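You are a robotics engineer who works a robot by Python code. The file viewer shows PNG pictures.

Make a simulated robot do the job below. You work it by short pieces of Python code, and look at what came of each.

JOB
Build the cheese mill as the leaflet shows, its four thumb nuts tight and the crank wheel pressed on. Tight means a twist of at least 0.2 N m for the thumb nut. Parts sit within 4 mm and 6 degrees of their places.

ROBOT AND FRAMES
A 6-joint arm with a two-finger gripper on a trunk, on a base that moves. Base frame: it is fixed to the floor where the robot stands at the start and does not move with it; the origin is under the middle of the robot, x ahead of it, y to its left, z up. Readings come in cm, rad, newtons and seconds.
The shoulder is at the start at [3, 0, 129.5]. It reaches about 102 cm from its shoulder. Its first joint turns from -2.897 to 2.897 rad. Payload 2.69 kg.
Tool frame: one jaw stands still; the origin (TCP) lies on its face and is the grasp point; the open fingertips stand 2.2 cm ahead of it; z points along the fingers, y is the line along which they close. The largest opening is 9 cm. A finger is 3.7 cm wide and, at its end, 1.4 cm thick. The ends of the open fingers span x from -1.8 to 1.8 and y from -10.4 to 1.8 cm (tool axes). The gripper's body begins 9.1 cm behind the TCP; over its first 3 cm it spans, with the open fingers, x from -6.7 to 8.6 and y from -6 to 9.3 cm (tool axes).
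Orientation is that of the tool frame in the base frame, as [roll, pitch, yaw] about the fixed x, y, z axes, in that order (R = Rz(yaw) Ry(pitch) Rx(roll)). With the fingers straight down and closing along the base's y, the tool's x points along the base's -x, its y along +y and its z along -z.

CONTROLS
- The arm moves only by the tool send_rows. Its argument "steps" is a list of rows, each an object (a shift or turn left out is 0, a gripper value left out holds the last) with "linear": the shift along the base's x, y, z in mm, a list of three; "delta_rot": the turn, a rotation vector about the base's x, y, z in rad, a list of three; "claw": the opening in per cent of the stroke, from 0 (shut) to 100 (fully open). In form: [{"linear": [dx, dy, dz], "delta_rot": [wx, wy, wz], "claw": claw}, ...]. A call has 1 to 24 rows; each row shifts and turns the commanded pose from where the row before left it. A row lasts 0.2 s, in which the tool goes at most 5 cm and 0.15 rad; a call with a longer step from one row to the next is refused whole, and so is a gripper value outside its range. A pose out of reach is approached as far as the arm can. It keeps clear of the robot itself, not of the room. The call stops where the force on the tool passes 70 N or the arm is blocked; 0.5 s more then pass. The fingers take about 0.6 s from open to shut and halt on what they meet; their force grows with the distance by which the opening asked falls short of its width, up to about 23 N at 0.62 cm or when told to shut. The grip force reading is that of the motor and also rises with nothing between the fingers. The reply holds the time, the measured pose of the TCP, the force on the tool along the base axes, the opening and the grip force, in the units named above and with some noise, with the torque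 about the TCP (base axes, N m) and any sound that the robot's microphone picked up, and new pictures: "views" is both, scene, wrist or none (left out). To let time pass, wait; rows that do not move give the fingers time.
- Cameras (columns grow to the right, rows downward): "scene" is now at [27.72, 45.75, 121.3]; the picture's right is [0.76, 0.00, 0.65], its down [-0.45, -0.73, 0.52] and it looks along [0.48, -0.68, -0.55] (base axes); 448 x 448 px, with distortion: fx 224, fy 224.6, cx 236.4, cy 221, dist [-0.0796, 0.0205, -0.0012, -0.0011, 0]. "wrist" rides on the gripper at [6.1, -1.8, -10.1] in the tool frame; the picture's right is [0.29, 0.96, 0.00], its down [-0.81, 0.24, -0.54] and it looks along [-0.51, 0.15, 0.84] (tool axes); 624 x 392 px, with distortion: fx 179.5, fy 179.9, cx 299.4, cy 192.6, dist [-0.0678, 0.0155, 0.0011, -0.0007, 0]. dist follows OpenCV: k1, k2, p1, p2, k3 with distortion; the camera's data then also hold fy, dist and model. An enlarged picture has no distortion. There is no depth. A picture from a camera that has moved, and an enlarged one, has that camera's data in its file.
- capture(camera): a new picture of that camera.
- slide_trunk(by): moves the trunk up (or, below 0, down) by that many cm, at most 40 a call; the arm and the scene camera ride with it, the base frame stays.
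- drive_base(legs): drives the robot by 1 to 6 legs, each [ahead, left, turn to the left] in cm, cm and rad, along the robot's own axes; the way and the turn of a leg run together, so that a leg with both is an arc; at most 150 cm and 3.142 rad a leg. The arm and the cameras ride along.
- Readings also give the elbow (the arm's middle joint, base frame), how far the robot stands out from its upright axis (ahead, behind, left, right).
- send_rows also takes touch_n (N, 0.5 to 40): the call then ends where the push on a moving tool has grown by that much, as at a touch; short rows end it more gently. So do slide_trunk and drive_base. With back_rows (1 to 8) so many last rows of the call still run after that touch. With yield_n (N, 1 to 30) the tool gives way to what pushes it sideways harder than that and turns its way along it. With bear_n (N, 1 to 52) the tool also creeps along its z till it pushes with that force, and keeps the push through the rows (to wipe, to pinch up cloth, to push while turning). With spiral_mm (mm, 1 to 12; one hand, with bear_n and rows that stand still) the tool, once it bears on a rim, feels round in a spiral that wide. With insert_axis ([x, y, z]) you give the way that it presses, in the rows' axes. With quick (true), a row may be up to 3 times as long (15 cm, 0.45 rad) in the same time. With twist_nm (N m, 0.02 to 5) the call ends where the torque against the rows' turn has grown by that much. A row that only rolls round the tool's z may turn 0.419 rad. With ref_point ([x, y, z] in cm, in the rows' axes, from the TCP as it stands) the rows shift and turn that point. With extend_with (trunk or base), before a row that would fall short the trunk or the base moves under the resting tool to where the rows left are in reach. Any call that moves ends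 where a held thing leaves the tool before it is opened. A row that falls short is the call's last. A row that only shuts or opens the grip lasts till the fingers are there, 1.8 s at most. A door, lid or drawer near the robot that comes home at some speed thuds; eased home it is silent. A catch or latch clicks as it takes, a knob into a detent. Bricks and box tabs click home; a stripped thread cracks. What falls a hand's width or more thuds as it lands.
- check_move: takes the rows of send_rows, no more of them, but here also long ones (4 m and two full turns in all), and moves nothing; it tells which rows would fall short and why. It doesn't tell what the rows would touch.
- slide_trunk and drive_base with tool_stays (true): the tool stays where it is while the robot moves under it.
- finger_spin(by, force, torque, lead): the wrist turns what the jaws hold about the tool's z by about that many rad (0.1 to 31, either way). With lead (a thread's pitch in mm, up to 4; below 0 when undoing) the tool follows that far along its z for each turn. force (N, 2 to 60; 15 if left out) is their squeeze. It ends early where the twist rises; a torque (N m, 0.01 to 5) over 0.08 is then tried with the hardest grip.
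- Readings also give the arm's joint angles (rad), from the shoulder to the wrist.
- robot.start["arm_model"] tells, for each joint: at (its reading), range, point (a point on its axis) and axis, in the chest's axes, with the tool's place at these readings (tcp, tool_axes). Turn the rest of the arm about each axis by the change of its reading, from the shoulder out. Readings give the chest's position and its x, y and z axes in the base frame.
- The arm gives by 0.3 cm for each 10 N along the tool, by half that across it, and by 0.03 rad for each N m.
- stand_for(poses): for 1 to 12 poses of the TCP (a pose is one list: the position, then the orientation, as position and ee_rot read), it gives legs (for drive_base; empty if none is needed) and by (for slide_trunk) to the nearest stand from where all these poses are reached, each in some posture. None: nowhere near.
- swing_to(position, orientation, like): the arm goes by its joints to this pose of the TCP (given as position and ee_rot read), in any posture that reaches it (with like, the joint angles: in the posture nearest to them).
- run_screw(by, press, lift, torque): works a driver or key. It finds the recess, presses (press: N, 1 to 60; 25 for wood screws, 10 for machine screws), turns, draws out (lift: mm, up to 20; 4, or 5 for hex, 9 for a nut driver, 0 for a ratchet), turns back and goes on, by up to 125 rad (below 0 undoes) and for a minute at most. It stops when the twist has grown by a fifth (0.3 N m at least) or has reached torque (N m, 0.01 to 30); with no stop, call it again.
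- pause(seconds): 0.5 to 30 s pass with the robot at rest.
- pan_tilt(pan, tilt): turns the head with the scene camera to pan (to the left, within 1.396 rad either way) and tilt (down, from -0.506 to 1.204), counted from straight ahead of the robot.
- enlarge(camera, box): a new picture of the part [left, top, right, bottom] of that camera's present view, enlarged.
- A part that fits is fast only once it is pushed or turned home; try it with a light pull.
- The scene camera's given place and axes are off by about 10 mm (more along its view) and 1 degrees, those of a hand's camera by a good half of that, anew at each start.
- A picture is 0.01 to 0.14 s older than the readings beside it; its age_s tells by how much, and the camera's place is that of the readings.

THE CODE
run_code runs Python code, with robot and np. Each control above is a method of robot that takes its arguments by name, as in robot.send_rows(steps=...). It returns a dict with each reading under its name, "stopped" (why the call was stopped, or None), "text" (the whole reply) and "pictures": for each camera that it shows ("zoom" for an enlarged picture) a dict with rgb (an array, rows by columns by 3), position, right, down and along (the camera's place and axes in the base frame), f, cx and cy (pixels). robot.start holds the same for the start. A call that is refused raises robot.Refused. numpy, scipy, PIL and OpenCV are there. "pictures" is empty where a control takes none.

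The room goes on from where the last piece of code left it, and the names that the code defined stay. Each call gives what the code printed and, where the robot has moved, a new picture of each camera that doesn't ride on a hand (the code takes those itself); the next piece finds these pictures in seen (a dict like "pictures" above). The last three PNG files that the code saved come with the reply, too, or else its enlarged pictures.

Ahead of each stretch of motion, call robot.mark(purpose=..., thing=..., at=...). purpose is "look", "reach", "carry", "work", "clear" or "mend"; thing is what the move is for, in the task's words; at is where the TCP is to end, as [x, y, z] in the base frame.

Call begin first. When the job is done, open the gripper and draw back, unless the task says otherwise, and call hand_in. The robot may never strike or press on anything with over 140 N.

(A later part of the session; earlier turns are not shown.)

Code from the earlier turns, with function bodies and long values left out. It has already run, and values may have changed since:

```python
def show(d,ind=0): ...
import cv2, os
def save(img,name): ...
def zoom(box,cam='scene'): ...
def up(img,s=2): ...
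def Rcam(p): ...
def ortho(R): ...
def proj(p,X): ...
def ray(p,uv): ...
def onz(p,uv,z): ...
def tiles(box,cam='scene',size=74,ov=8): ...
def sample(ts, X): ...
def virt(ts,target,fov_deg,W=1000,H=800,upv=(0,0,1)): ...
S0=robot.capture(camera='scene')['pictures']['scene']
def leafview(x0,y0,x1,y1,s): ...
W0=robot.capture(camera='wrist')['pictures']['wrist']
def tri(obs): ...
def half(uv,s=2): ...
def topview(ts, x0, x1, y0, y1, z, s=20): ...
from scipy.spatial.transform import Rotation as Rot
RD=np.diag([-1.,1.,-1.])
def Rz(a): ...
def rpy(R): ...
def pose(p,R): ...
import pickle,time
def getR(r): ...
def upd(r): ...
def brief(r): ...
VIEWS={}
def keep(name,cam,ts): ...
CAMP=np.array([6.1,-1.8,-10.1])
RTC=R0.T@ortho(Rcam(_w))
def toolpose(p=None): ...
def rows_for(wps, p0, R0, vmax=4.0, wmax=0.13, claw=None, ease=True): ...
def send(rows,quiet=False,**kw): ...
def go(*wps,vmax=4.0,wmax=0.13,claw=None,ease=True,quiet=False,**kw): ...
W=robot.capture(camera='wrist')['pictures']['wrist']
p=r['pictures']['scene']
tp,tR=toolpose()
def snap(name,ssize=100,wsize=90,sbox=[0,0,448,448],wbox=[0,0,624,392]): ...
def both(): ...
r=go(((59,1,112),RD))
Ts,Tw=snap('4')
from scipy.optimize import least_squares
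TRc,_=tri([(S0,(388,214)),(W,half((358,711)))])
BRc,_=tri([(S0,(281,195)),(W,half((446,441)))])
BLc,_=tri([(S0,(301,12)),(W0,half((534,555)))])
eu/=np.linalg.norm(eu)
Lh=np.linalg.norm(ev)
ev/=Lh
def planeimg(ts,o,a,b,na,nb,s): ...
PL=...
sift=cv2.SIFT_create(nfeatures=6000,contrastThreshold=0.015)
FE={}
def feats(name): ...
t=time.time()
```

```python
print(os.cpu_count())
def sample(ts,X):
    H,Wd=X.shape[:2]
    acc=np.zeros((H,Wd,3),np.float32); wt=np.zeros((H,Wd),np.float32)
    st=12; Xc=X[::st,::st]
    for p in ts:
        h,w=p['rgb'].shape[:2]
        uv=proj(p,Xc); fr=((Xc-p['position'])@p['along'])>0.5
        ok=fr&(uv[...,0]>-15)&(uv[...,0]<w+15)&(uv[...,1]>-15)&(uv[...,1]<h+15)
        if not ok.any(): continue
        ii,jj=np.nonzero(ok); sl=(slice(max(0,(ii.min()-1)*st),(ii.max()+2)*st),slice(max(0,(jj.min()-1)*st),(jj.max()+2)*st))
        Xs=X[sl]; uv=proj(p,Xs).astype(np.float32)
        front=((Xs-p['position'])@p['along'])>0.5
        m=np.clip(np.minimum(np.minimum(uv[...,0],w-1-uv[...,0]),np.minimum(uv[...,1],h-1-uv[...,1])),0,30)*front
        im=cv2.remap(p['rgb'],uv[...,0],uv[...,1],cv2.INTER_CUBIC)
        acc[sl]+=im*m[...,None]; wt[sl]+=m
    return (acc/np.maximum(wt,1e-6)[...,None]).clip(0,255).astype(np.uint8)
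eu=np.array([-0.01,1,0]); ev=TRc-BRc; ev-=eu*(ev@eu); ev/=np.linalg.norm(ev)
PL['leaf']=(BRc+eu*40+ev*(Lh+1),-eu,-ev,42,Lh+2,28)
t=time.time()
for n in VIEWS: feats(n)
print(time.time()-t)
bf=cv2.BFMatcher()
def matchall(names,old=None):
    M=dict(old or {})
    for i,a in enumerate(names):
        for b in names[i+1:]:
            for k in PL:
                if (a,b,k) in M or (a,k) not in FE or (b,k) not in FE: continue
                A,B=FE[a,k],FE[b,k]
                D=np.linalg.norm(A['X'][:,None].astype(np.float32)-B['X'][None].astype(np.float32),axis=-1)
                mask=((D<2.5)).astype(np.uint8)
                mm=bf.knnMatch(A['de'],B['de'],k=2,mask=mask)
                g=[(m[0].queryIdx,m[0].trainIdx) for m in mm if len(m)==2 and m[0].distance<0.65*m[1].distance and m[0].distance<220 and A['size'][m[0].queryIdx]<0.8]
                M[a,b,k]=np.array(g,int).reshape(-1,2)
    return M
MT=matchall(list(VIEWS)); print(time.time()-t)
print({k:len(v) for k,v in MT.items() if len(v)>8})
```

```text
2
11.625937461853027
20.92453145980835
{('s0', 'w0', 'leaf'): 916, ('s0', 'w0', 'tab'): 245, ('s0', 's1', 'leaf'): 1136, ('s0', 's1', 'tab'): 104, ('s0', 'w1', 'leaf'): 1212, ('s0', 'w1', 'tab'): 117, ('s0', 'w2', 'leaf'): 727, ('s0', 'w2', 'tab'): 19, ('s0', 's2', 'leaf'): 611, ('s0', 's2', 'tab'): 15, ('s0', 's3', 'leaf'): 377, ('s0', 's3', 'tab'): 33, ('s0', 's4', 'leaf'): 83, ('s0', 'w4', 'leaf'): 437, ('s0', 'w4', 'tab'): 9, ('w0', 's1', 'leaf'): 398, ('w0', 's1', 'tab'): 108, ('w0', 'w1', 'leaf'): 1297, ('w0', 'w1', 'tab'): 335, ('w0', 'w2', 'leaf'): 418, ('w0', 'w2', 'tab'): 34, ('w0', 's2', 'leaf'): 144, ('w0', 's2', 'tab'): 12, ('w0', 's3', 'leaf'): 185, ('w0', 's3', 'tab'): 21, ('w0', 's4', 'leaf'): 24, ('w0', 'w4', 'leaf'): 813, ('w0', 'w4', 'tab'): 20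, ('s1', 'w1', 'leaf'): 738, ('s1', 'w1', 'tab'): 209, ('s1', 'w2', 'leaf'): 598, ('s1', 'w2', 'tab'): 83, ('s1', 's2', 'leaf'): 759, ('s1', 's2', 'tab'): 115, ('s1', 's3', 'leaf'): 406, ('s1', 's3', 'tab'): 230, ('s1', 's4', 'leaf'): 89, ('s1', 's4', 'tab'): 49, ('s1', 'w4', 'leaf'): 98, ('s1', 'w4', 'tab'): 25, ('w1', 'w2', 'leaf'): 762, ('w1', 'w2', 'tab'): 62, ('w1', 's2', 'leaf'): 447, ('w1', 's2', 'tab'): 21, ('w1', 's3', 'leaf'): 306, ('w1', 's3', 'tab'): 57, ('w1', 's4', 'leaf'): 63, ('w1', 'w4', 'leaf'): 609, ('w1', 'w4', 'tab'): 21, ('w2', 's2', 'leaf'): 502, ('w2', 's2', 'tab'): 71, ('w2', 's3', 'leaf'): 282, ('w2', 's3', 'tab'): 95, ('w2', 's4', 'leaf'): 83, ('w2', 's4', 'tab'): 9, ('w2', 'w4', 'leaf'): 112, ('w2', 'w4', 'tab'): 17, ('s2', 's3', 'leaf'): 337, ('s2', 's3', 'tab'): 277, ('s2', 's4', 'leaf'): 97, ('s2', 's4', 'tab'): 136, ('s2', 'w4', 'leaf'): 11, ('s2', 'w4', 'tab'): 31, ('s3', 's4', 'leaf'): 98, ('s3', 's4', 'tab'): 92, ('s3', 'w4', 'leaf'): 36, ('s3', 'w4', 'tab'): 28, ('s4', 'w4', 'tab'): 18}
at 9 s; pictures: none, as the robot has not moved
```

```python
from scipy.sparse.csgraph import connected_components
import scipy.sparse as sp
def build_tracks(MT,minlen=3,maxn=1500):
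    keys=list(FE); off={}; n=0
    for k in keys: off[k]=n; n+=len(FE[k]['X'])
    I=[];J=[]
    for (a,b,k),m in MT.items():
        if len(m): I+=list(off[a,k]+m[:,0]); J+=list(off[b,k]+m[:,1])
    nc,lab=connected_components(sp.coo_matrix((np.ones(len(I)),(I,J)),shape=(n,n)),directed=False)
    owner=np.concatenate([[i]*len(FE[k]['X']) for i,k in enumerate(keys)]).astype(int); XX=np.concatenate([FE[k]['X'] for k in keys])
    cnt=np.bincount(lab); tr=[]
    order=np.argsort(lab); st=np.r_[0,np.cumsum(cnt)]
    for l in np.nonzero(cnt>=minlen)[0]:
        idx=order[st[l]:st[l+1]]; vs=[keys[o][0] for o in owner[idx]]
        if len(set(vs))<len(vs): continue
        tr.append([(v_,XX[i]) for v_,i in zip(vs,idx)])
    return tr
def prep(tr,names):
    vi=[];ti=[];dc=[]
    for t_,T in enumerate(tr):
        for v_,X in T:
            p=VIEWS[v_]['ts'][0]; d=(X-p['position'])@ortho(Rcam(p)); vi.append(names.index(v_)); ti.append(t_); dc.append(d/np.linalg.norm(d))
    return np.array(vi),np.array(ti),np.array(dc)
def ba_res(x,names,vi,ti,dc,per=None,retX=False):
    Rs=[];Ps=[]
    for j,n in enumerate(names):
        p=VIEWS[n]['ts'][0]; R=ortho(Rcam(p)); o=0 if VIEWS[n]['cam']=='wrist' else 6
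        Rn=R@Rot.from_rotvec(x[o+3:o+6]).as_matrix(); Pn=p['position']+R@x[o:o+3]
        if per is not None:
            Rn=Rot.from_rotvec(per[j,3:]).as_matrix()@Rn; Pn=Pn+per[j,:3]
        Rs.append(Rn); Ps.append(Pn)
    Rs=np.array(Rs);Ps=np.array(Ps)
    d=np.einsum('nij,nj->ni',Rs[vi],dc); o=Ps[vi]
    Mx=np.eye(3)-d[:,:,None]*d[:,None,:]; nt=ti.max()+1; wgt=np.ones(len(vi))
    for it in range(2):
        A=np.zeros((nt,3,3)); b=np.zeros((nt,3)); np.add.at(A,ti,Mx*wgt[:,None,None]); np.add.at(b,ti,np.einsum('nij,nj->ni',Mx,o)*wgt[:,None])
        X=np.linalg.solve(A+1e-12*np.eye(3),b[...,None])[...,0]; dist=np.linalg.norm(X[ti]-o,axis=1); wgt=1/dist**2*1000
    e=np.cross(d,(X[ti]-o)/dist[:,None])*1000
    return (e,X) if retX else e
names=list(VIEWS); TR=build_tracks(MT); print(len(TR))
vi,ti,dc=prep(TR,names)
x=np.zeros(12)
for it in range(3):
    f=lambda x: np.r_[ba_res(x,names,vi,ti,dc).ravel(),x[[0,1,2,6,7,8]]*1.0]
    s=least_squares(f,x,loss='soft_l1',f_scale=1.0,x_scale=[1,1,1,.02,.02,.02]*2); x=s.x
    e,X=ba_res(x,names,vi,ti,dc,retX=True); en=np.linalg.norm(e,axis=1)
    print(x[:3],np.degrees(x[3:6]),x[6:9],np.degrees(x[9:]),np.median(en),np.percentile(en,90))
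    bad=np.zeros(len(TR),bool); bad[ti[en>[8,4,3][it]]]=True
    TR=[T for T,b in zip(TR,bad) if not b]; vi,ti,dc=prep(TR,names)
e,X=ba_res(x,names,vi,ti,dc,retX=True); en=np.linalg.norm(e,axis=1)
for j,n in enumerate(names): print(n,(vi==j).sum(),np.median(en[vi==j]),e[vi==j].mean(0))
print(np.sqrt(np.diag(np.linalg.inv(s.jac.T@s.jac))))
```

```text
1936
[-25.764 -17.709  -4.185] [-0.212  0.53  -0.377] [-10.345  22.129  20.898] [ 0.58  -0.641  0.082] 0.34280928957425777 0.9196781773327114
[-25.929 -17.818  -4.212] [-0.215  0.525 -0.375] [-10.408  22.288  21.022] [ 0.587 -0.643  0.084] 0.3327692336674979 0.7653858972622715
[-25.825 -17.735  -4.195] [-0.218  0.53  -0.376] [-10.351  22.194  20.939] [ 0.591 -0.644  0.082] 0.33007909029531957 0.7354905950282679
s0 1320 0.24303422020813953 [-0.058 -0.094 -0.033]
w0 998 0.4357611911181374 [-0.079  0.174 -0.301]
s1 977 0.2898465804864333 [0.1   0.135 0.108]
w1 1287 0.5418633199483381 [ 0.187 -0.206  0.437]
w2 651 0.5063151849308674 [-0.262  0.166 -0.338]
s2 644 0.23053458040423386 [-0.023 -0.056 -0.045]
s3 463 0.24056366011612787 [-0.056  0.099 -0.077]
s4 100 0.2968436442987781 [ 0.008 -0.196  0.07 ]
w4 485 0.1791459628066057 [ 0.034 -0.023 -0.063]
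[0.825 0.561 0.157 0.    0.    0.    0.344 0.735 0.604 0.    0.    0.   ]
at 9 s; pictures: none, as the robot has not moved
```

```python
def run_ba(TR,names,x0,pw=40,verbose=True):
    vi,ti,dc=prep(TR,names); x=x0.copy()
    for it in range(3):
        def f(x):
            e=ba_res(x,names,vi,ti,dc); en=np.linalg.norm(e,axis=1,keepdims=True)
            e=e/np.sqrt(np.sqrt(1+en**2))
            return np.r_[e.ravel(),x[[0,1,2]]*pw/0.35,x[[6,7,8]]*pw/0.6]
        s=least_squares(f,x,x_scale=[1,1,1,.02,.02,.02]*2); x=s.x
        e,X=ba_res(x,names,vi,ti,dc,retX=True); en=np.linalg.norm(e,axis=1)
        bad=np.zeros(len(TR),bool); bad[ti[en>[8,4,3][it]]]=True
        TR=[T for T,b in zip(TR,bad) if not b]; vi,ti,dc=prep(TR,names)
    e,X=ba_res(x,names,vi,ti,dc,retX=True); en=np.linalg.norm(e,axis=1)
    print(x[:3],np.degrees(x[3:6]),x[6:9],np.degrees(x[9:]),np.median(en),np.percentile(en,90))
    if verbose:
        for j,n in enumerate(names):
            if (vi==j).any(): print(n,(vi==j).sum(),round(np.median(en[vi==j]),2),e[vi==j].mean(0))
    return x,TR,X
CAL,TR,XP=run_ba(TR,names,np.zeros(12),pw=1.5)
def fix(p,cam):
    o=0 if cam=='wrist' else 6; R=ortho(Rcam(p)); Rn=R@Rot.from_rotvec(CAL[o+3:o+6]).as_matrix()
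    q=dict(p); q['position']=p['position']+R@CAL[o:o+3]; q['right'],q['down'],q['along']=Rn.T
    return q
def V(n): return [fix(p,VIEWS[n]['cam']) for p in VIEWS[n]['ts']]
print('wrist cam in tool',CAMP+RTC@CAL[:3])
a=topview(V('s4'),64,82,-14,2,99,50); b=topview(V('w4'),64,82,-14,2,99,50); c=topview(V('s3'),64,82,-14,2,99,50)
save(np.hstack([a,b]),'top.png')
```

```text
[-0.584 -0.577  0.572] [-0.542  0.456 -0.298] [ 0.133 -0.276  2.488] [ 0.6   -0.632  0.137] 0.382941461551574 1.1280222022693671
s0 1320 0.24 [-0.019  0.013 -0.05 ]
w0 998 0.42 [-0.084  0.177 -0.243]
s1 976 0.25 [ 0.048 -0.003  0.082]
w1 1287 0.78 [ 0.172 -0.518  0.521]
w2 650 1.19 [-0.402  0.921 -0.477]
s2 643 0.26 [-0.022 -0.099 -0.075]
s3 463 0.26 [ 0.039 -0.063  0.073]
s4 100 0.26 [-0.009  0.174 -0.027]
w4 485 0.27 [ 0.124 -0.181 -0.126]
wrist cam in tool [ 6.106 -2.411 -9.309]
at 9 s; pictures: top.png
```

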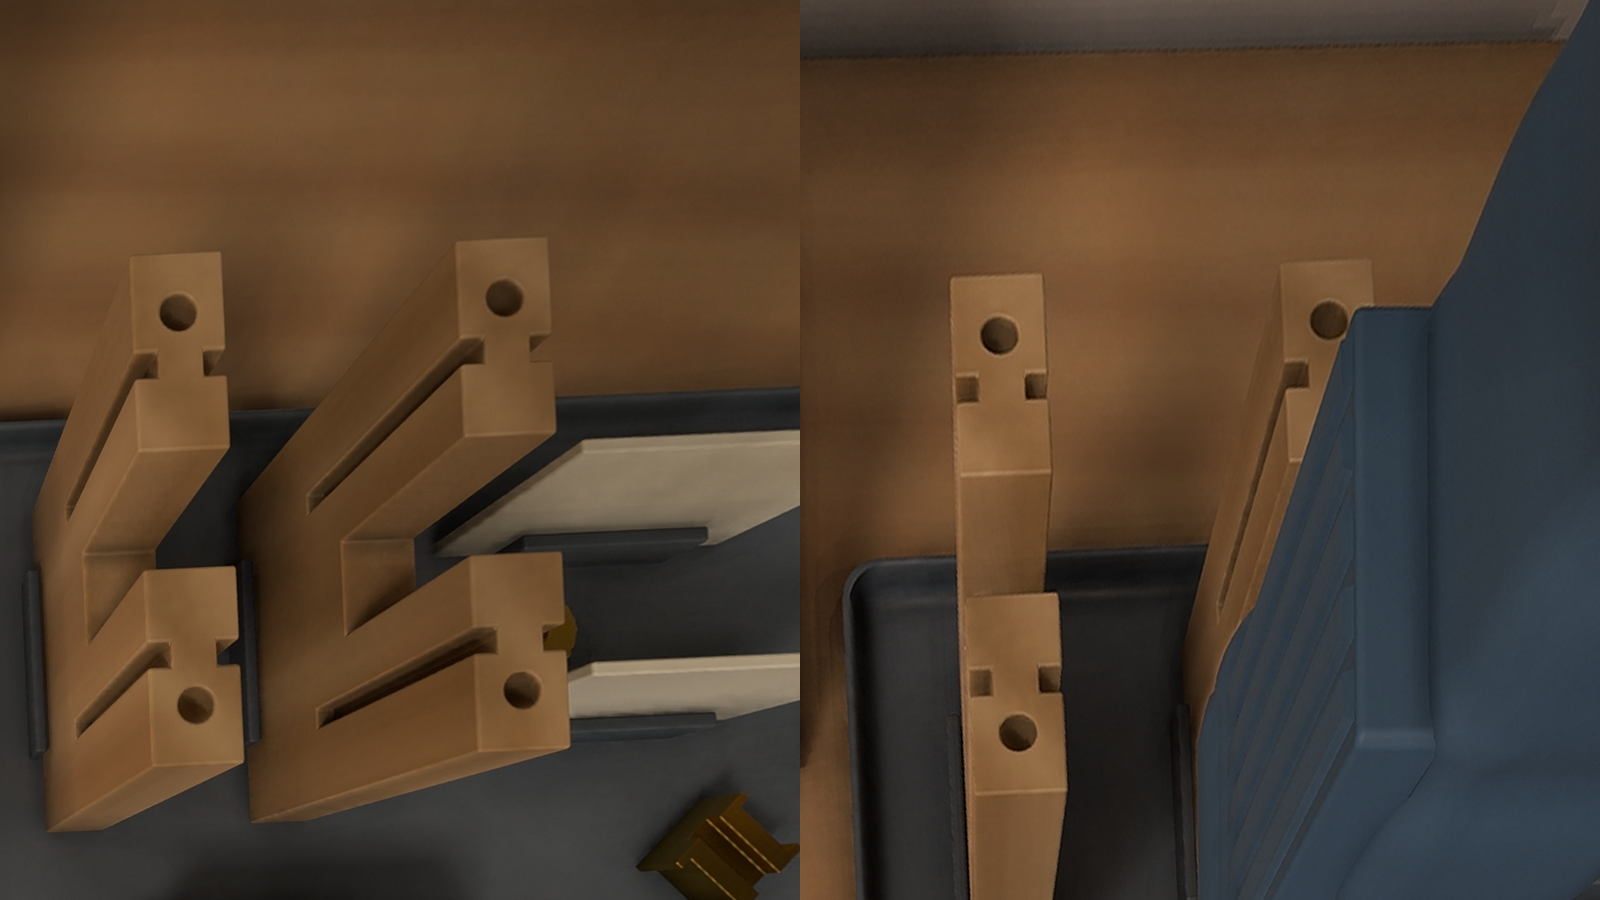

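```python
def grp(n):
    if VIEWS[n]['cam']=='wrist': return 0
    return 1 if n in('s0','s1','s2') else 2
def corr_rays(dc,q):
    xy=dc[:,:2]/dc[:,2:]; r2=(xy**2).sum(1,keepdims=True)
    xy=xy*(1+q[:,0:1]*np.array([1,1])+q[:,1:2]*np.array([1,-1])+q[:,2:3]*r2)
    d=np.c_[xy,np.ones(len(xy))]; return d/np.linalg.norm(d,axis=1,keepdims=True)
def ba2(x,names,vi,ti,dc,retX=False):
    G=np.array([grp(n) for n in names]); P6=x[:18].reshape(3,6); Q=x[18:24].reshape(2,3)
    dcc=corr_rays(dc,Q[np.minimum(G,1)][vi])
    Rs=[];Ps=[]
    for j,n in enumerate(names):
        p=VIEWS[n]['ts'][0]; R=ortho(Rcam(p)); y=P6[G[j]]
        Rs.append(R@Rot.from_rotvec(y[3:]).as_matrix()); Ps.append(p['position']+R@y[:3])
    Rs=np.array(Rs);Ps=np.array(Ps)
    d=np.einsum('nij,nj->ni',Rs[vi],dcc); o=Ps[vi]
    Mx=np.eye(3)-d[:,:,None]*d[:,None,:]; nt=ti.max()+1; wgt=np.ones(len(vi))
    for it in range(2):
        A=np.zeros((nt,3,3)); b=np.zeros((nt,3)); np.add.at(A,ti,Mx*wgt[:,None,None]); np.add.at(b,ti,np.einsum('nij,nj->ni',Mx,o)*wgt[:,None])
        X=np.linalg.solve(A+1e-12*np.eye(3),b[...,None])[...,0]; dist=np.linalg.norm(X[ti]-o,axis=1); wgt=1/dist**2*1000
    e=np.cross(d,(X[ti]-o)/dist[:,None])*1000
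    return (e,X) if retX else e
vi,ti,dc=prep(TR,names)
for wq in [1e6,1]:
    def f(x):
        e=ba2(x,names,vi,ti,dc); en=np.linalg.norm(e,axis=1,keepdims=True); e=e/np.sqrt(np.sqrt(1+en**2))
        return np.r_[e.ravel(),x[0:3]*10,x[6:9]*5,x[12:15]*5,x[18:]*wq]
    s=least_squares(f,np.zeros(24),x_scale=[1,1,1,.02,.02,.02]*3+[.01]*6); x=s.x
    e=ba2(x,names,vi,ti,dc); en=np.linalg.norm(e,axis=1)
    for g in range(3): print(x[6*g:6*g+3],np.degrees(x[6*g+3:6*g+6]))
    print(x[18:]*100,np.median(en),np.percentile(en,90))
    print([(n,round(np.median(en[vi==j]),2)) for j,n in enumerate(names)])
```

```text
[ 0.319 -0.177 -0.706] [-0.642  0.475 -0.263]
[0.543 0.137 0.963] [ 0.662 -0.607  0.241]
[-0.021 -0.1    0.871] [ 0.606 -0.515  0.27 ]
[ 0. -0.  0.  0.  0. -0.] 0.3693257732180114 1.0753694452065394
[('s0', np.float64(0.25)), ('w0', np.float64(0.4)), ('s1', np.float64(0.28)), ('w1', np.float64(0.72)), ('w2', np.float64(1.11)), ('s2', np.float64(0.26)), ('s3', np.float64(0.22)), ('s4', np.float64(0.16)), ('w4', np.float64(0.27))]
[ 0.267 -0.039 -0.357] [-0.168  0.727 -0.271]
[0.528 0.332 0.662] [ 0.558 -0.721  0.209]
[-0.246  0.061  0.575] [ 0.545 -0.636  0.25 ]
[ 2.323 -0.288  0.531  0.268  0.174  0.298] 0.3629423460430703 0.8233285907897239
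[('s0', np.float64(0.24)), ('w0', np.float64(0.49)), ('s1', np.float64(0.3)), ('w1', np.float64(0.59)), ('w2', np.float64(0.59)), ('s2', np.float64(0.22)), ('s3', np.float64(0.2)), ('s4', np.float64(0.18)), ('w4', np.float64(0.25))]
at 9 s; pictures: none, as the robot has not moved
```

```python
import matplotlib
matplotlib.use('Agg')
import matplotlib.pyplot as plt
for n in ['w1','w2']:
    print(n,[(t['rgb'].shape[:2],t['f'],t['cx'],t['cy'],t['age_s']) for t in VIEWS[n]['ts']][:8])
print([(t['rgb'].shape[:2],t['f'],t['cx'],t['cy']) for t in VIEWS['s3']['ts']][:5])
fig,ax=plt.subplots(2,3,figsize=(16,10))
for a,n in zip(ax.ravel(),['w0','w1','w2','w4','s0','s1']):
    j=names.index(n); m=vi==j; R=ortho(Rcam(VIEWS[n]['ts'][0])); ec=np.cross(e[m]@R,dc[m]); xy=dc[m,:2]/dc[m,2:]
    a.quiver(xy[:,0],xy[:,1],ec[:,0],ec[:,1],angles='xy',scale_units='xy',scale=40); a.set_title(n); a.invert_yaxis(); a.set_aspect('equal')
plt.tight_layout(); plt.savefig('res.png',dpi=90)
```

```text
Traceback (most recent call last):
  File "code22", line 2, in <module>
    import matplotlib
ModuleNotFoundError: No module named 'matplotlib'
at 9 s; pictures: none, as the robot has not moved
```

```python
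for n in ['w1','w2']:
    print(n,[(t['rgb'].shape[:2],t['f'],t['cx'],t['cy'],t['age_s']) for t in VIEWS[n]['ts']][:8])
print([(t['rgb'].shape[:2],t['f'],t['cx'],t['cy']) for t in VIEWS['s3']['ts']][:5])
ims=[]
for n in ['w0','w1','w2','w4','s0','s1']:
    j=names.index(n); m=vi==j; R=ortho(Rcam(VIEWS[n]['ts'][0])); ec=np.cross(e[m]@R,dc[m]); xy=dc[m,:2]/dc[m,2:]
    im=np.full((500,500,3),255,np.uint8); c=(xy.max(0)+xy.min(0))/2; sc=450/(xy.max(0)-xy.min(0)).max()
    for a,b in zip((xy-c)*sc+250,ec[:,:2]*10):
        cv2.line(im,tuple(int(q) for q in a),tuple(int(q) for q in a+b),(0,0,0),1); cv2.circle(im,tuple(int(q) for q in a),1,(255,0,0),-1)
    cv2.putText(im,n,(10,20),0,0.7,(0,0,255),2); ims.append(im)
save(np.vstack([np.hstack(ims[:3]),np.hstack(ims[3:])]),'res.png')
```

```text
w1 [((388, 624), 961.7, 1144.1, 367.9, 0.027), ((388, 624), 966.1, 1146.5, 41.3, 0.027), ((388, 624), 961.0, 1146.1, -279.3, 0.027), ((388, 624), 953.0, 1143.6, -596.0, 0.027), ((388, 624), 954.2, 1147.2, -747.0, 0.027), ((388, 624), 1043.4, 619.4, 374.5, 0.027), ((388, 624), 1046.2, 619.5, 33.7, 0.027), ((388, 624), 1001.3, 610.9, -287.3, 0.027)]
w2 [((388, 624), 796.8, 1422.4, 923.6, 0.033), ((388, 624), 820.7, 1458.6, 604.9, 0.033), ((388, 624), 831.0, 1472.7, 264.0, 0.033), ((388, 624), 828.5, 1468.6, -82.2, 0.033), ((388, 624), 811.4, 1442.5, -412.0, 0.033), ((388, 624), 798.4, 1420.9, -559.6, 0.033), ((388, 624), 778.7, 867.4, 902.0, 0.033), ((388, 624), 801.6, 879.4, 589.6, 0.033)]
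[((448, 448), 998.5, 1133.7, 1058.3), ((448, 448), 973.8, 1105.7, 657.3), ((448, 448), 982.5, 1109.5, 278.5), ((448, 448), 966.9, 1099.8, -100.3), ((448, 448), 983.4, 1120.9, -490.3)]
at 9 s; pictures: res.png
```

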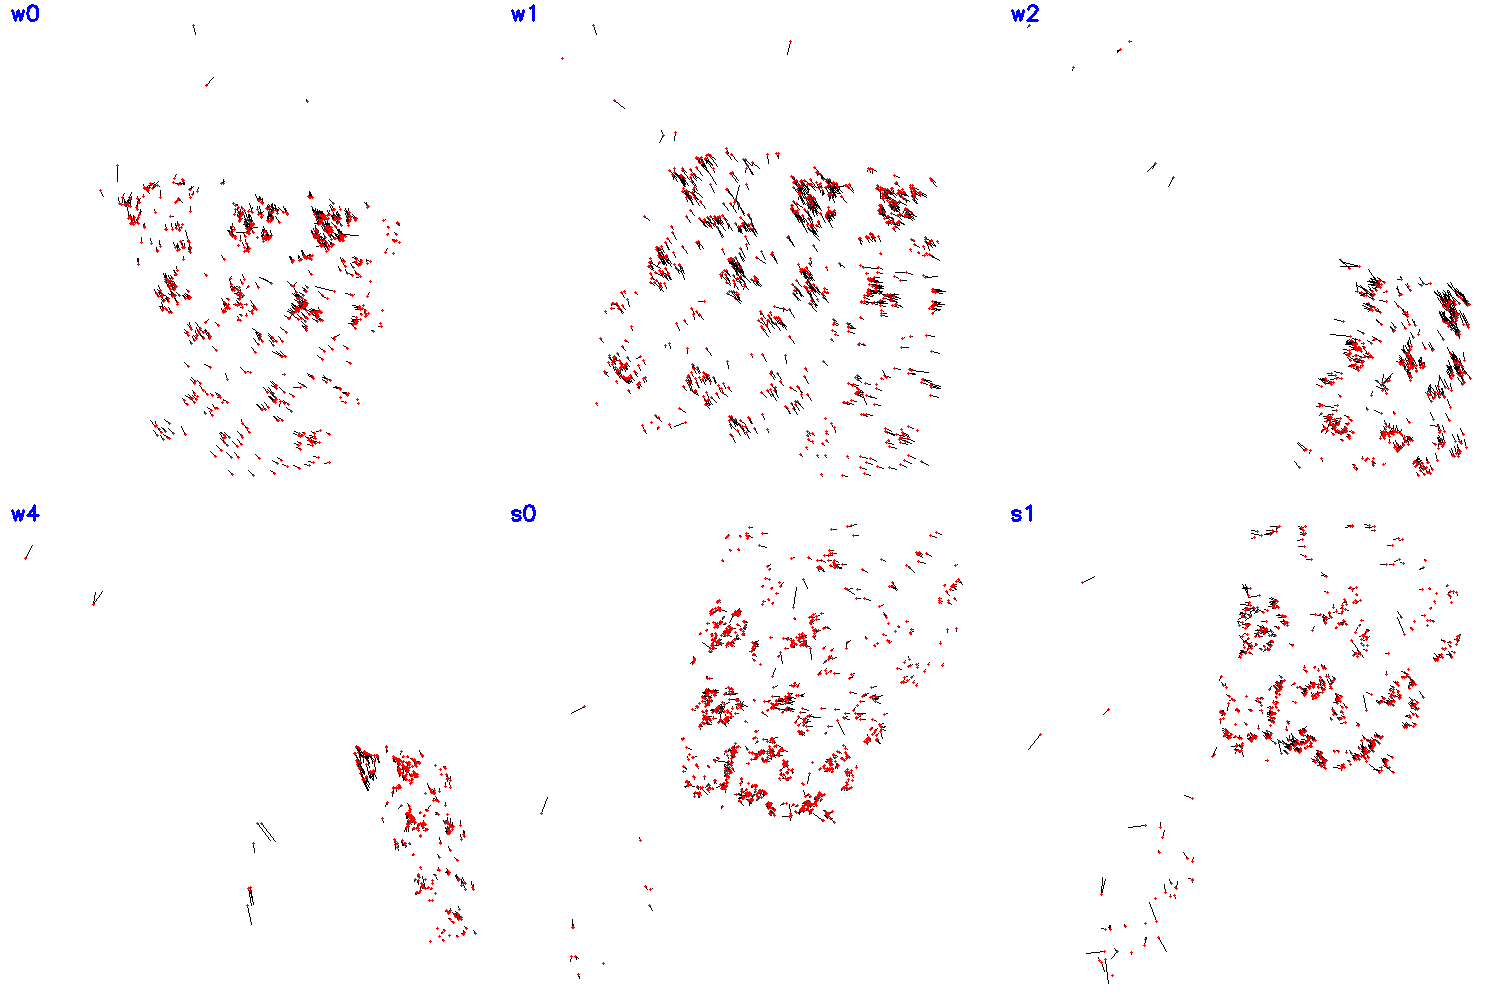

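```python
def patch(ts,c,half_=1.5,s=40,a=np.array([0,-1.,0]),b=np.array([-1.,0,0])):
    g=(np.arange(int(2*half_*s)+1)/s-half_); U,Vv=np.meshgrid(g,g)
    return sample(ts,np.asarray(c,float)+U[...,None]*a+Vv[...,None]*b)
def gray(im): return cv2.cvtColor(im,cv2.COLOR_RGB2GRAY).astype(np.float32)
def ncc_shift(tm,im):
    r_=cv2.matchTemplate(im,tm,cv2.TM_CCOEFF_NORMED); _,mx,_,(x_,y_)=cv2.minMaxLoc(r_)
    if x_ in(0,r_.shape[1]-1) or y_ in(0,r_.shape[0]-1): return np.zeros(2),0
    dx=0.5*(r_[y_,x_-1]-r_[y_,x_+1])/(r_[y_,x_-1]-2*mx+r_[y_,x_+1]); dy=0.5*(r_[y_-1,x_]-r_[y_+1,x_])/(r_[y_-1,x_]-2*mx+r_[y_+1,x_])
    return np.array([x_+dx-(r_.shape[1]-1)/2,y_+dy-(r_.shape[0]-1)/2]),mx
Wn=robot.capture(camera='wrist')['pictures']['wrist']
for cpx in [(258,215),(240,115),(440,280)]:
    c=Wn['position']+ray(Wn,cpx)*30; d=ray(Wn,cpx); a=np.cross(Wn['down'],d); a/=np.linalg.norm(a); b=np.cross(d,a)
    ref=None
    for (dx,dy,wd,ht) in [(0,0,125,78),(35,20,125,78),(-35,-20,125,78),(35,-20,125,78),(-35,20,125,78),(0,0,104,65),(0,0,156,98),(0,0,312,196)]:
        z=zoom([cpx[0]+dx-wd//2,cpx[1]+dy-ht//2,cpx[0]+dx-wd//2+wd,cpx[1]+dy-ht//2+ht],'wrist')
        im=gray(patch([z],c,1.8,33.33,a,b))
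        if ref is None: ref=im[10:-10,10:-10]
        print(cpx,dx,dy,z['rgb'].shape[:2],z['f'],*ncc_shift(ref,im))
    print('raw',*ncc_shift(ref,gray(patch([Wn],c,1.8,33.33,a,b))))
```

```text
(258, 215) 0 0 (388, 624) 873.2 [-0.011 -0.008] 1.0
(258, 215) 35 20 (388, 624) 877.0 [0.065 0.105] 0.9863932728767395
(258, 215) -35 -20 (388, 624) 858.6 [ 0.009 -0.212] 0.9844870567321777
(258, 215) 35 -20 (388, 624) 885.9 [ 0.012 -0.163] 0.9898718595504761
(258, 215) -35 20 (388, 624) 852.2 [0.04  0.056] 0.9870638847351074
(258, 215) 0 0 (388, 624) 1053.2 [-0.002  0.128] 0.9884362816810608
(258, 215) 0 0 (388, 624) 689.3 [-0.113 -0.229] 0.9826404452323914
(258, 215) 0 0 (388, 624) 332.1 [-0.975 -1.022] 0.9493690133094788
raw [-2.554 -0.969] 0.9046040177345276
(240, 115) 0 0 (388, 624) 827.6 [-0.    -0.001] 1.0
(240, 115) 35 20 (388, 624) 858.1 [-0.039  0.119] 0.9844911098480225
(240, 115) -35 -20 (388, 624) 796.8 [-0.092 -0.088] 0.9832196831703186
(240, 115) 35 -20 (388, 624) 824.1 [-0.034 -0.062] 0.9848442077636719
(240, 115) -35 20 (388, 624) 829.3 [-0.01   0.095] 0.9861770272254944
(240, 115) 0 0 (388, 624) 995.0 [ 0.071 -0.003] 0.9856390357017517
(240, 115) 0 0 (388, 624) 657.3 [-0.069 -0.017] 0.9783355593681335
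(240, 115) 0 0 (388, 624) 331.3 [-0.479 -0.927] 0.8537789583206177
raw [-0.462 -0.576] 0.5897666811943054
(440, 280) 0 0 (388, 624) 799.3 [0.001 0.   ] 1.0
(440, 280) 35 20 (388, 624) 796.7 [0.008 0.043] 0.988379955291748
(440, 280) -35 -20 (388, 624) 819.8 [ 0.08  -0.153] 0.9829698801040649
(440, 280) 35 -20 (388, 624) 791.8 [ 0.039 -0.094] 0.9874173402786255
(440, 280) -35 20 (388, 624) 794.3 [0.018 0.021] 0.9912023544311523
(440, 280) 0 0 (388, 624) 955.3 [0.006 0.03 ] 0.9893460869789124
(440, 280) 0 0 (388, 624) 646.8 [ 0.02  -0.052] 0.9833105206489563
(440, 280) 0 0 (388, 624) 330.5 [-0.1   -0.421] 0.9247161149978638
raw [-0.994 -0.929] 0.8875623345375061
at 9 s; pictures: 319_zoom.png, 320_zoom.png, 321_zoom.png
```

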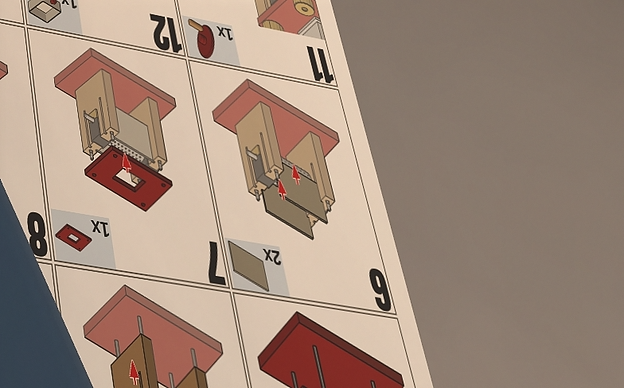

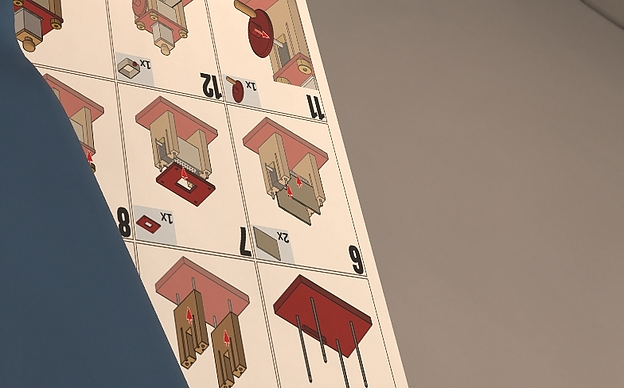

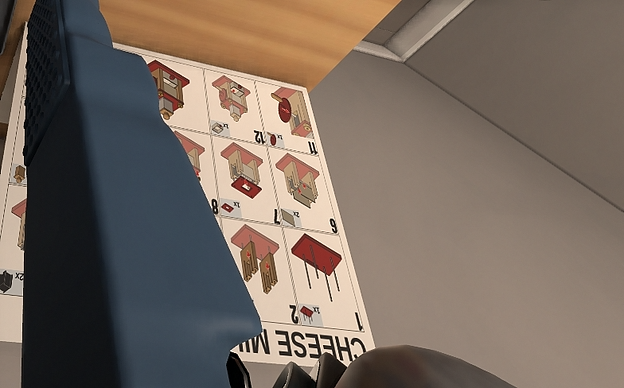

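```python
def zoom(box,cam='scene'):
    p=dict(robot.enlarge(camera=cam,box=[int(b) for b in box])['pictures']['zoom']); p['cx']-=0.5; p['cy']-=0.5; return p
def cap(cam):
    p=dict(robot.capture(camera=cam)['pictures'][cam]); p['cx']-=0.5; p['cy']-=0.5; return p
for n in VIEWS:
    for p in VIEWS[n]['ts']:
        if not p.get('half'): p['cx']-=0.5; p['cy']-=0.5; p['half']=True
for n in VIEWS: feats(n)
MT=matchall(list(VIEWS))
CAL=np.r_[0.3,-0.18,-0.7,np.radians([-0.64,0.475,-0.26]),0.3,0,0.9,np.radians([0.63,-0.56,0.25])]
def tv_pt(uv,x1,y1,z,s): return np.array([x1-uv[1]/s,y1-uv[0]/s,z])
def tri_tv(obs):
    # obs: list of (viewname/ts, 3D point on the ray)
    A=np.zeros((3,3)); b=np.zeros(3); L=[]
    for o,X in obs:
        d=X-o; d/=np.linalg.norm(d); M=(np.eye(3)-np.outer(d,d))/np.sum((X-o)**2); A+=M; b+=M@o; L.append((M*np.sum((X-o)**2),o))
    X=np.linalg.solve(A,b)
    return X,np.array([np.linalg.norm(M@(X-o)) for M,o in L])
def mont(ims,ncol,labels=None):
    h=max(i.shape[0] for i in ims); w=max(i.shape[1] for i in ims); nr=-(-len(ims)//ncol)
    out=np.zeros((nr*h,ncol*w,3),np.uint8)
    for k,i in enumerate(ims):
        i=i.copy()
        if labels: cv2.putText(i,str(labels[k]),(5,18),0,0.6,(0,255,0),2)
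        out[k//ncol*h:k//ncol*h+i.shape[0],k%ncol*w:k%ncol*w+i.shape[1]]=i
    return out
ns=['s0','s1','w1','w2','s3','w4']
save(mont([topview(V(n),38,62,8,36,89,18) for n in ns],3,ns),'b.png')
ns=['s1','s2','w2','s3','s4','w4']
save(mont([topview(V(n),42,66,-38,-10,88.6,18) for n in ns],3,ns),'p.png')
ns=['s0','s1','s2','s3','s4','w4']
save(mont([topview(V(n),64,82,-14,2,99.6,28) for n in ns],3,ns),'w.png')
```

```text
at 9 s; pictures: b.png, p.png, w.png
```

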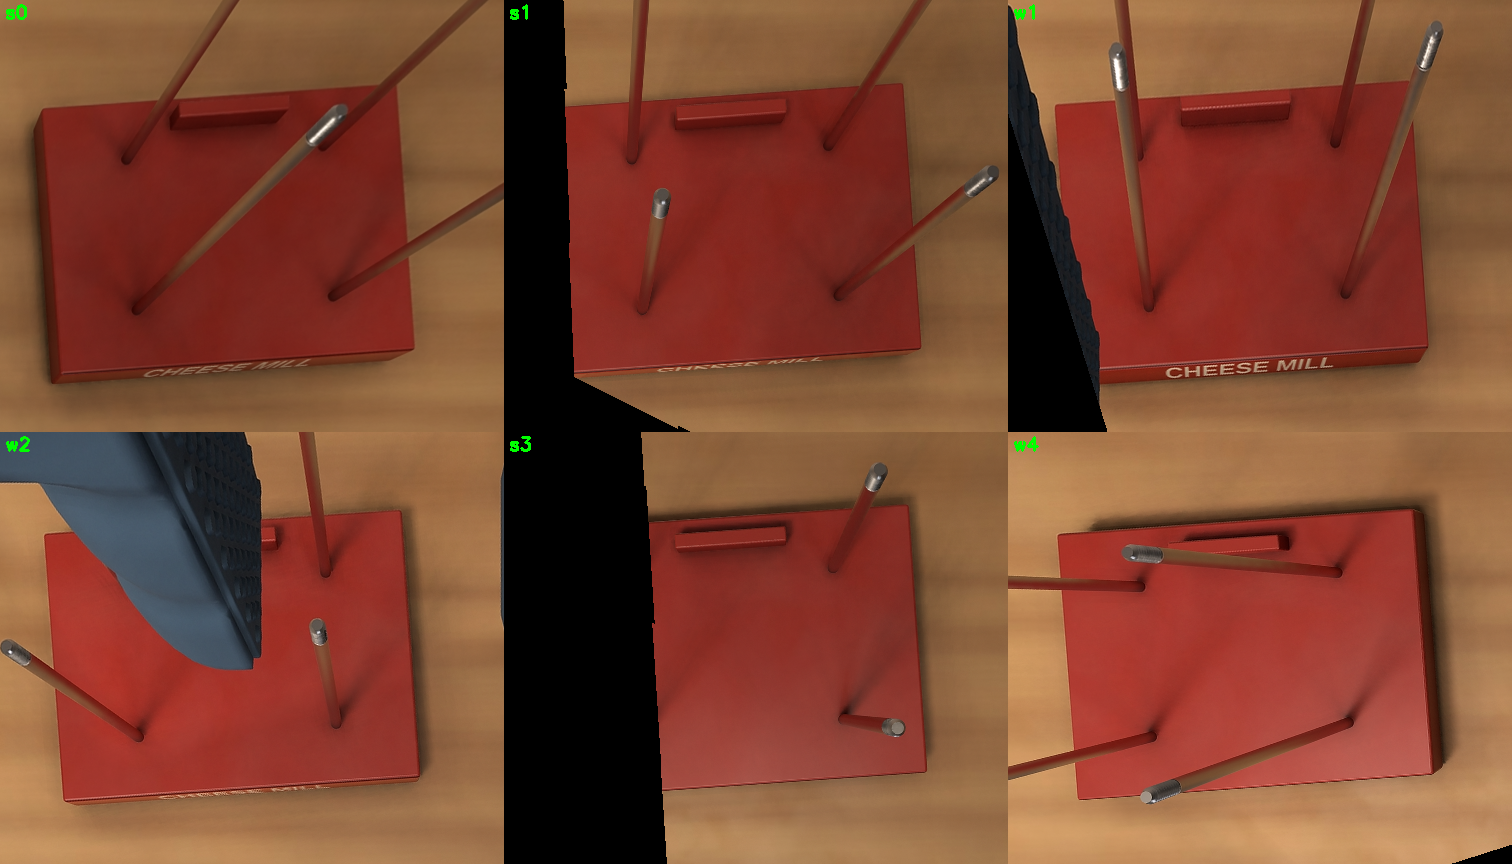

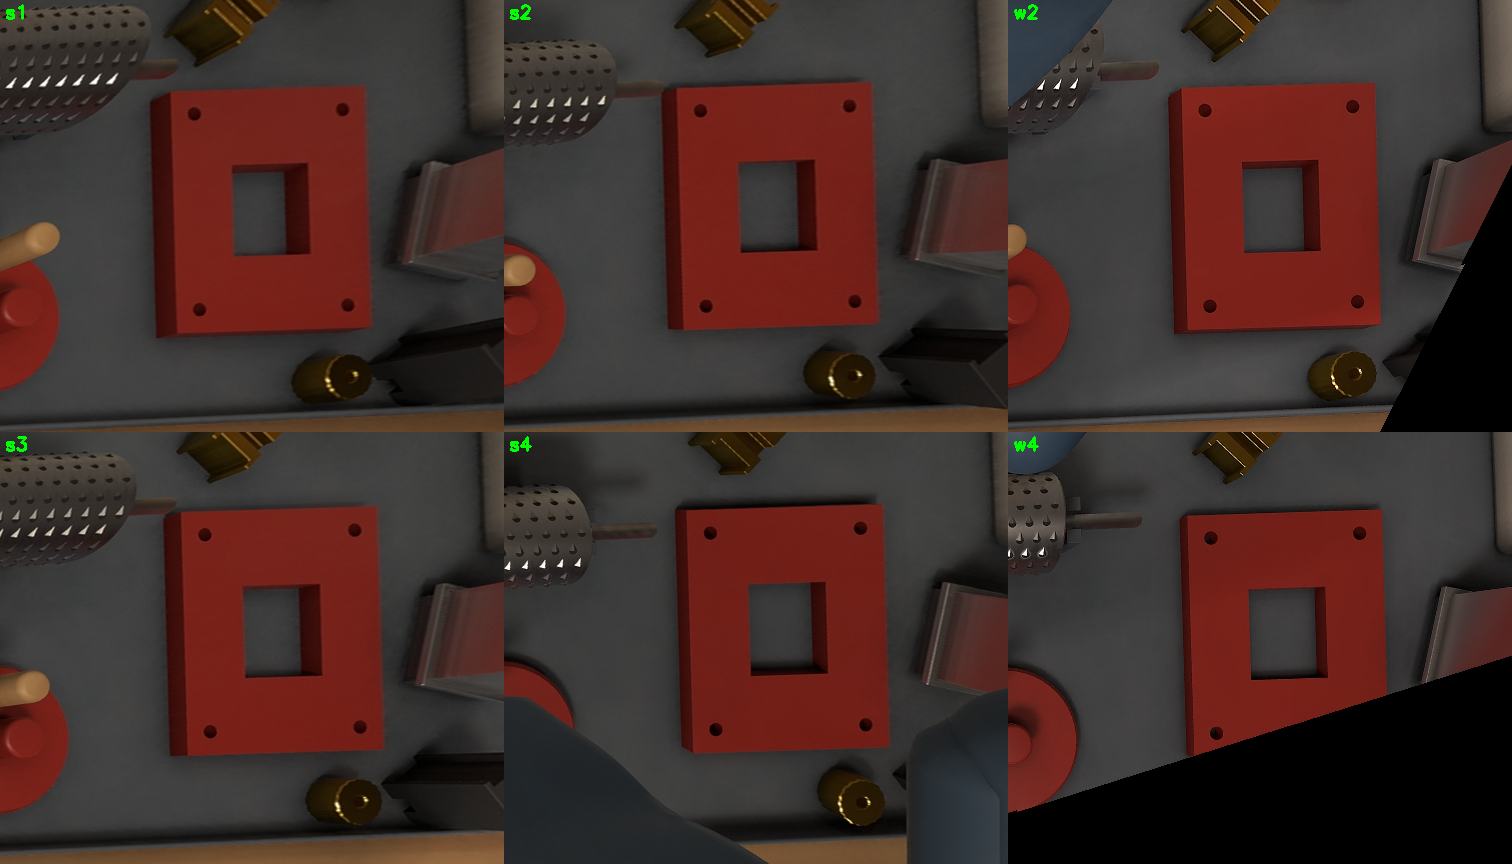

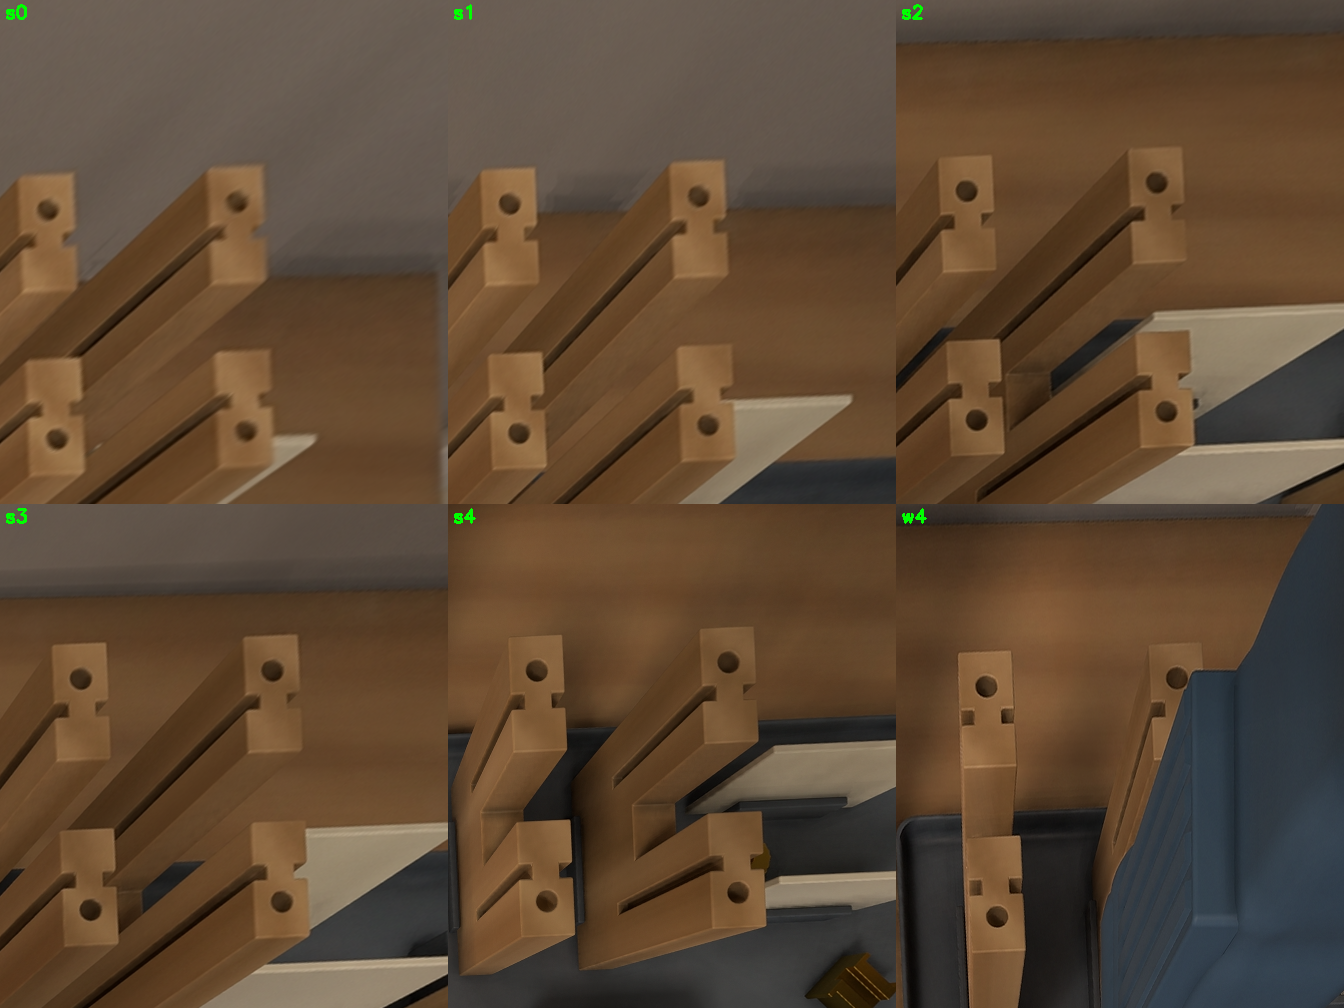

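```python
from scipy.ndimage import map_coordinates, gaussian_filter
def circ(im,c0,r0,dr,sign=1,it=3):
    g=gaussian_filter(gray(im) if im.ndim==3 else im,1.0); c=np.array(c0,float); r=r0
    th=np.linspace(0,2*np.pi,72,endpoint=False); U=np.c_[np.cos(th),np.sin(th)]
    for k in range(it):
        rr=np.arange(r-dr,r+dr,0.25)
        P=c+rr[None,:,None]*U[:,None,:]; val=map_coordinates(g,[P[...,1],P[...,0]],order=1)
        gr=np.gradient(val,axis=1); gr=np.abs(gr) if sign==0 else gr*sign
        j=gr.argmax(1); pts=P[np.arange(72),j]; wt=np.sqrt(np.clip(gr.max(1),0,None)); wt=np.minimum(wt,np.median(wt))/np.median(wt)
        s=least_squares(lambda q:wt*(np.linalg.norm(pts-q[:2],axis=1)-q[2]),[*c,r],loss='cauchy',f_scale=0.7); c=s.x[:2]; r=s.x[2]; dr=max(2.5,dr*0.5)
    return c,r
def hole(ts,X,r0=0.38,dr=0.2,sign=1,s=60,half_=1.2,ret=False):
    im=patch(ts,X,half_,s); c,r=circ(im,[half_*s]*2,r0*s,dr*s,sign)
    Xn=np.asarray(X,float)+np.array([-(c[1]/s-half_),-(c[0]/s-half_),0])
    if ret:
        im=im.copy(); cv2.circle(im,(int(c[0]*16),int(c[1]*16)),int(r*16),(0,255,0),1,cv2.LINE_AA,4); return Xn,r/s,im
    return Xn,r/s
def unfix(n,X):
    # point on the same pixel's ray in the uncorrected camera
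    p=VIEWS[n]['ts'][0]; q=fix(p,VIEWS[n]['cam'])
    return p['position']+ortho(Rcam(p))@((X-q['position'])@Rcam(q))
GW={'s0':[(48,209),(57,438),(237,201),(246,430)],'s1':[(62,203),(71,432),(251,196),(260,424)],'s2':[(70,190),(80,419),(260,182),(270,411)],'s3':[(81,174),(90,405),(272,166),(282,397)],'s4':[(88,166),(98,397),(280,158),(290,388)],'w4':[(90,182),(101,412),(281,174),None]}
GP={'s1':[(194,113),(342,109),(199,309),(348,305)],'s2':[(196,110),(345,106),(202,306),(350,301)],'w2':[(197,110),(344,106),(202,306),(349,301)],'s3':[(205,103),(355,98),(210,300),(360,295)],'s4':[(206,101),(356,96),(212,297),(362,293)],'w4':[(203,106),(351,101),(208,301),None]}
MAN={}; ims=[]
for tag,G,par in [('wh',GW,(82,2,99.6,28)),('ph',GP,(66,-10,88.6,18))]:
    for n,L in G.items():
        for k,uv in enumerate(L):
            if uv is None: continue
            X,r_,im=hole(V(n),tv_pt(uv,*par),0.38,0.15,ret=True); ims.append(im)
            MAN.setdefault(tag+str(k),{})[n]=unfix(n,X)
save(mont(ims,10),'h.png')
ns=['s0','w0','s1','w1','w2','s3','w4']
TIP0={'FL':(45.3,28,101.5),'BL':(53.3,28.6,101.5),'BR':(54,17.8,101.5),'FR':(46,17.2,101.5)}
save(mont([topview(V(n),42,58,14,32,101.5,24) for n in ns],4,ns),'tips.png')
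```

```text
at 9 s; pictures: h.png, tips.png
```

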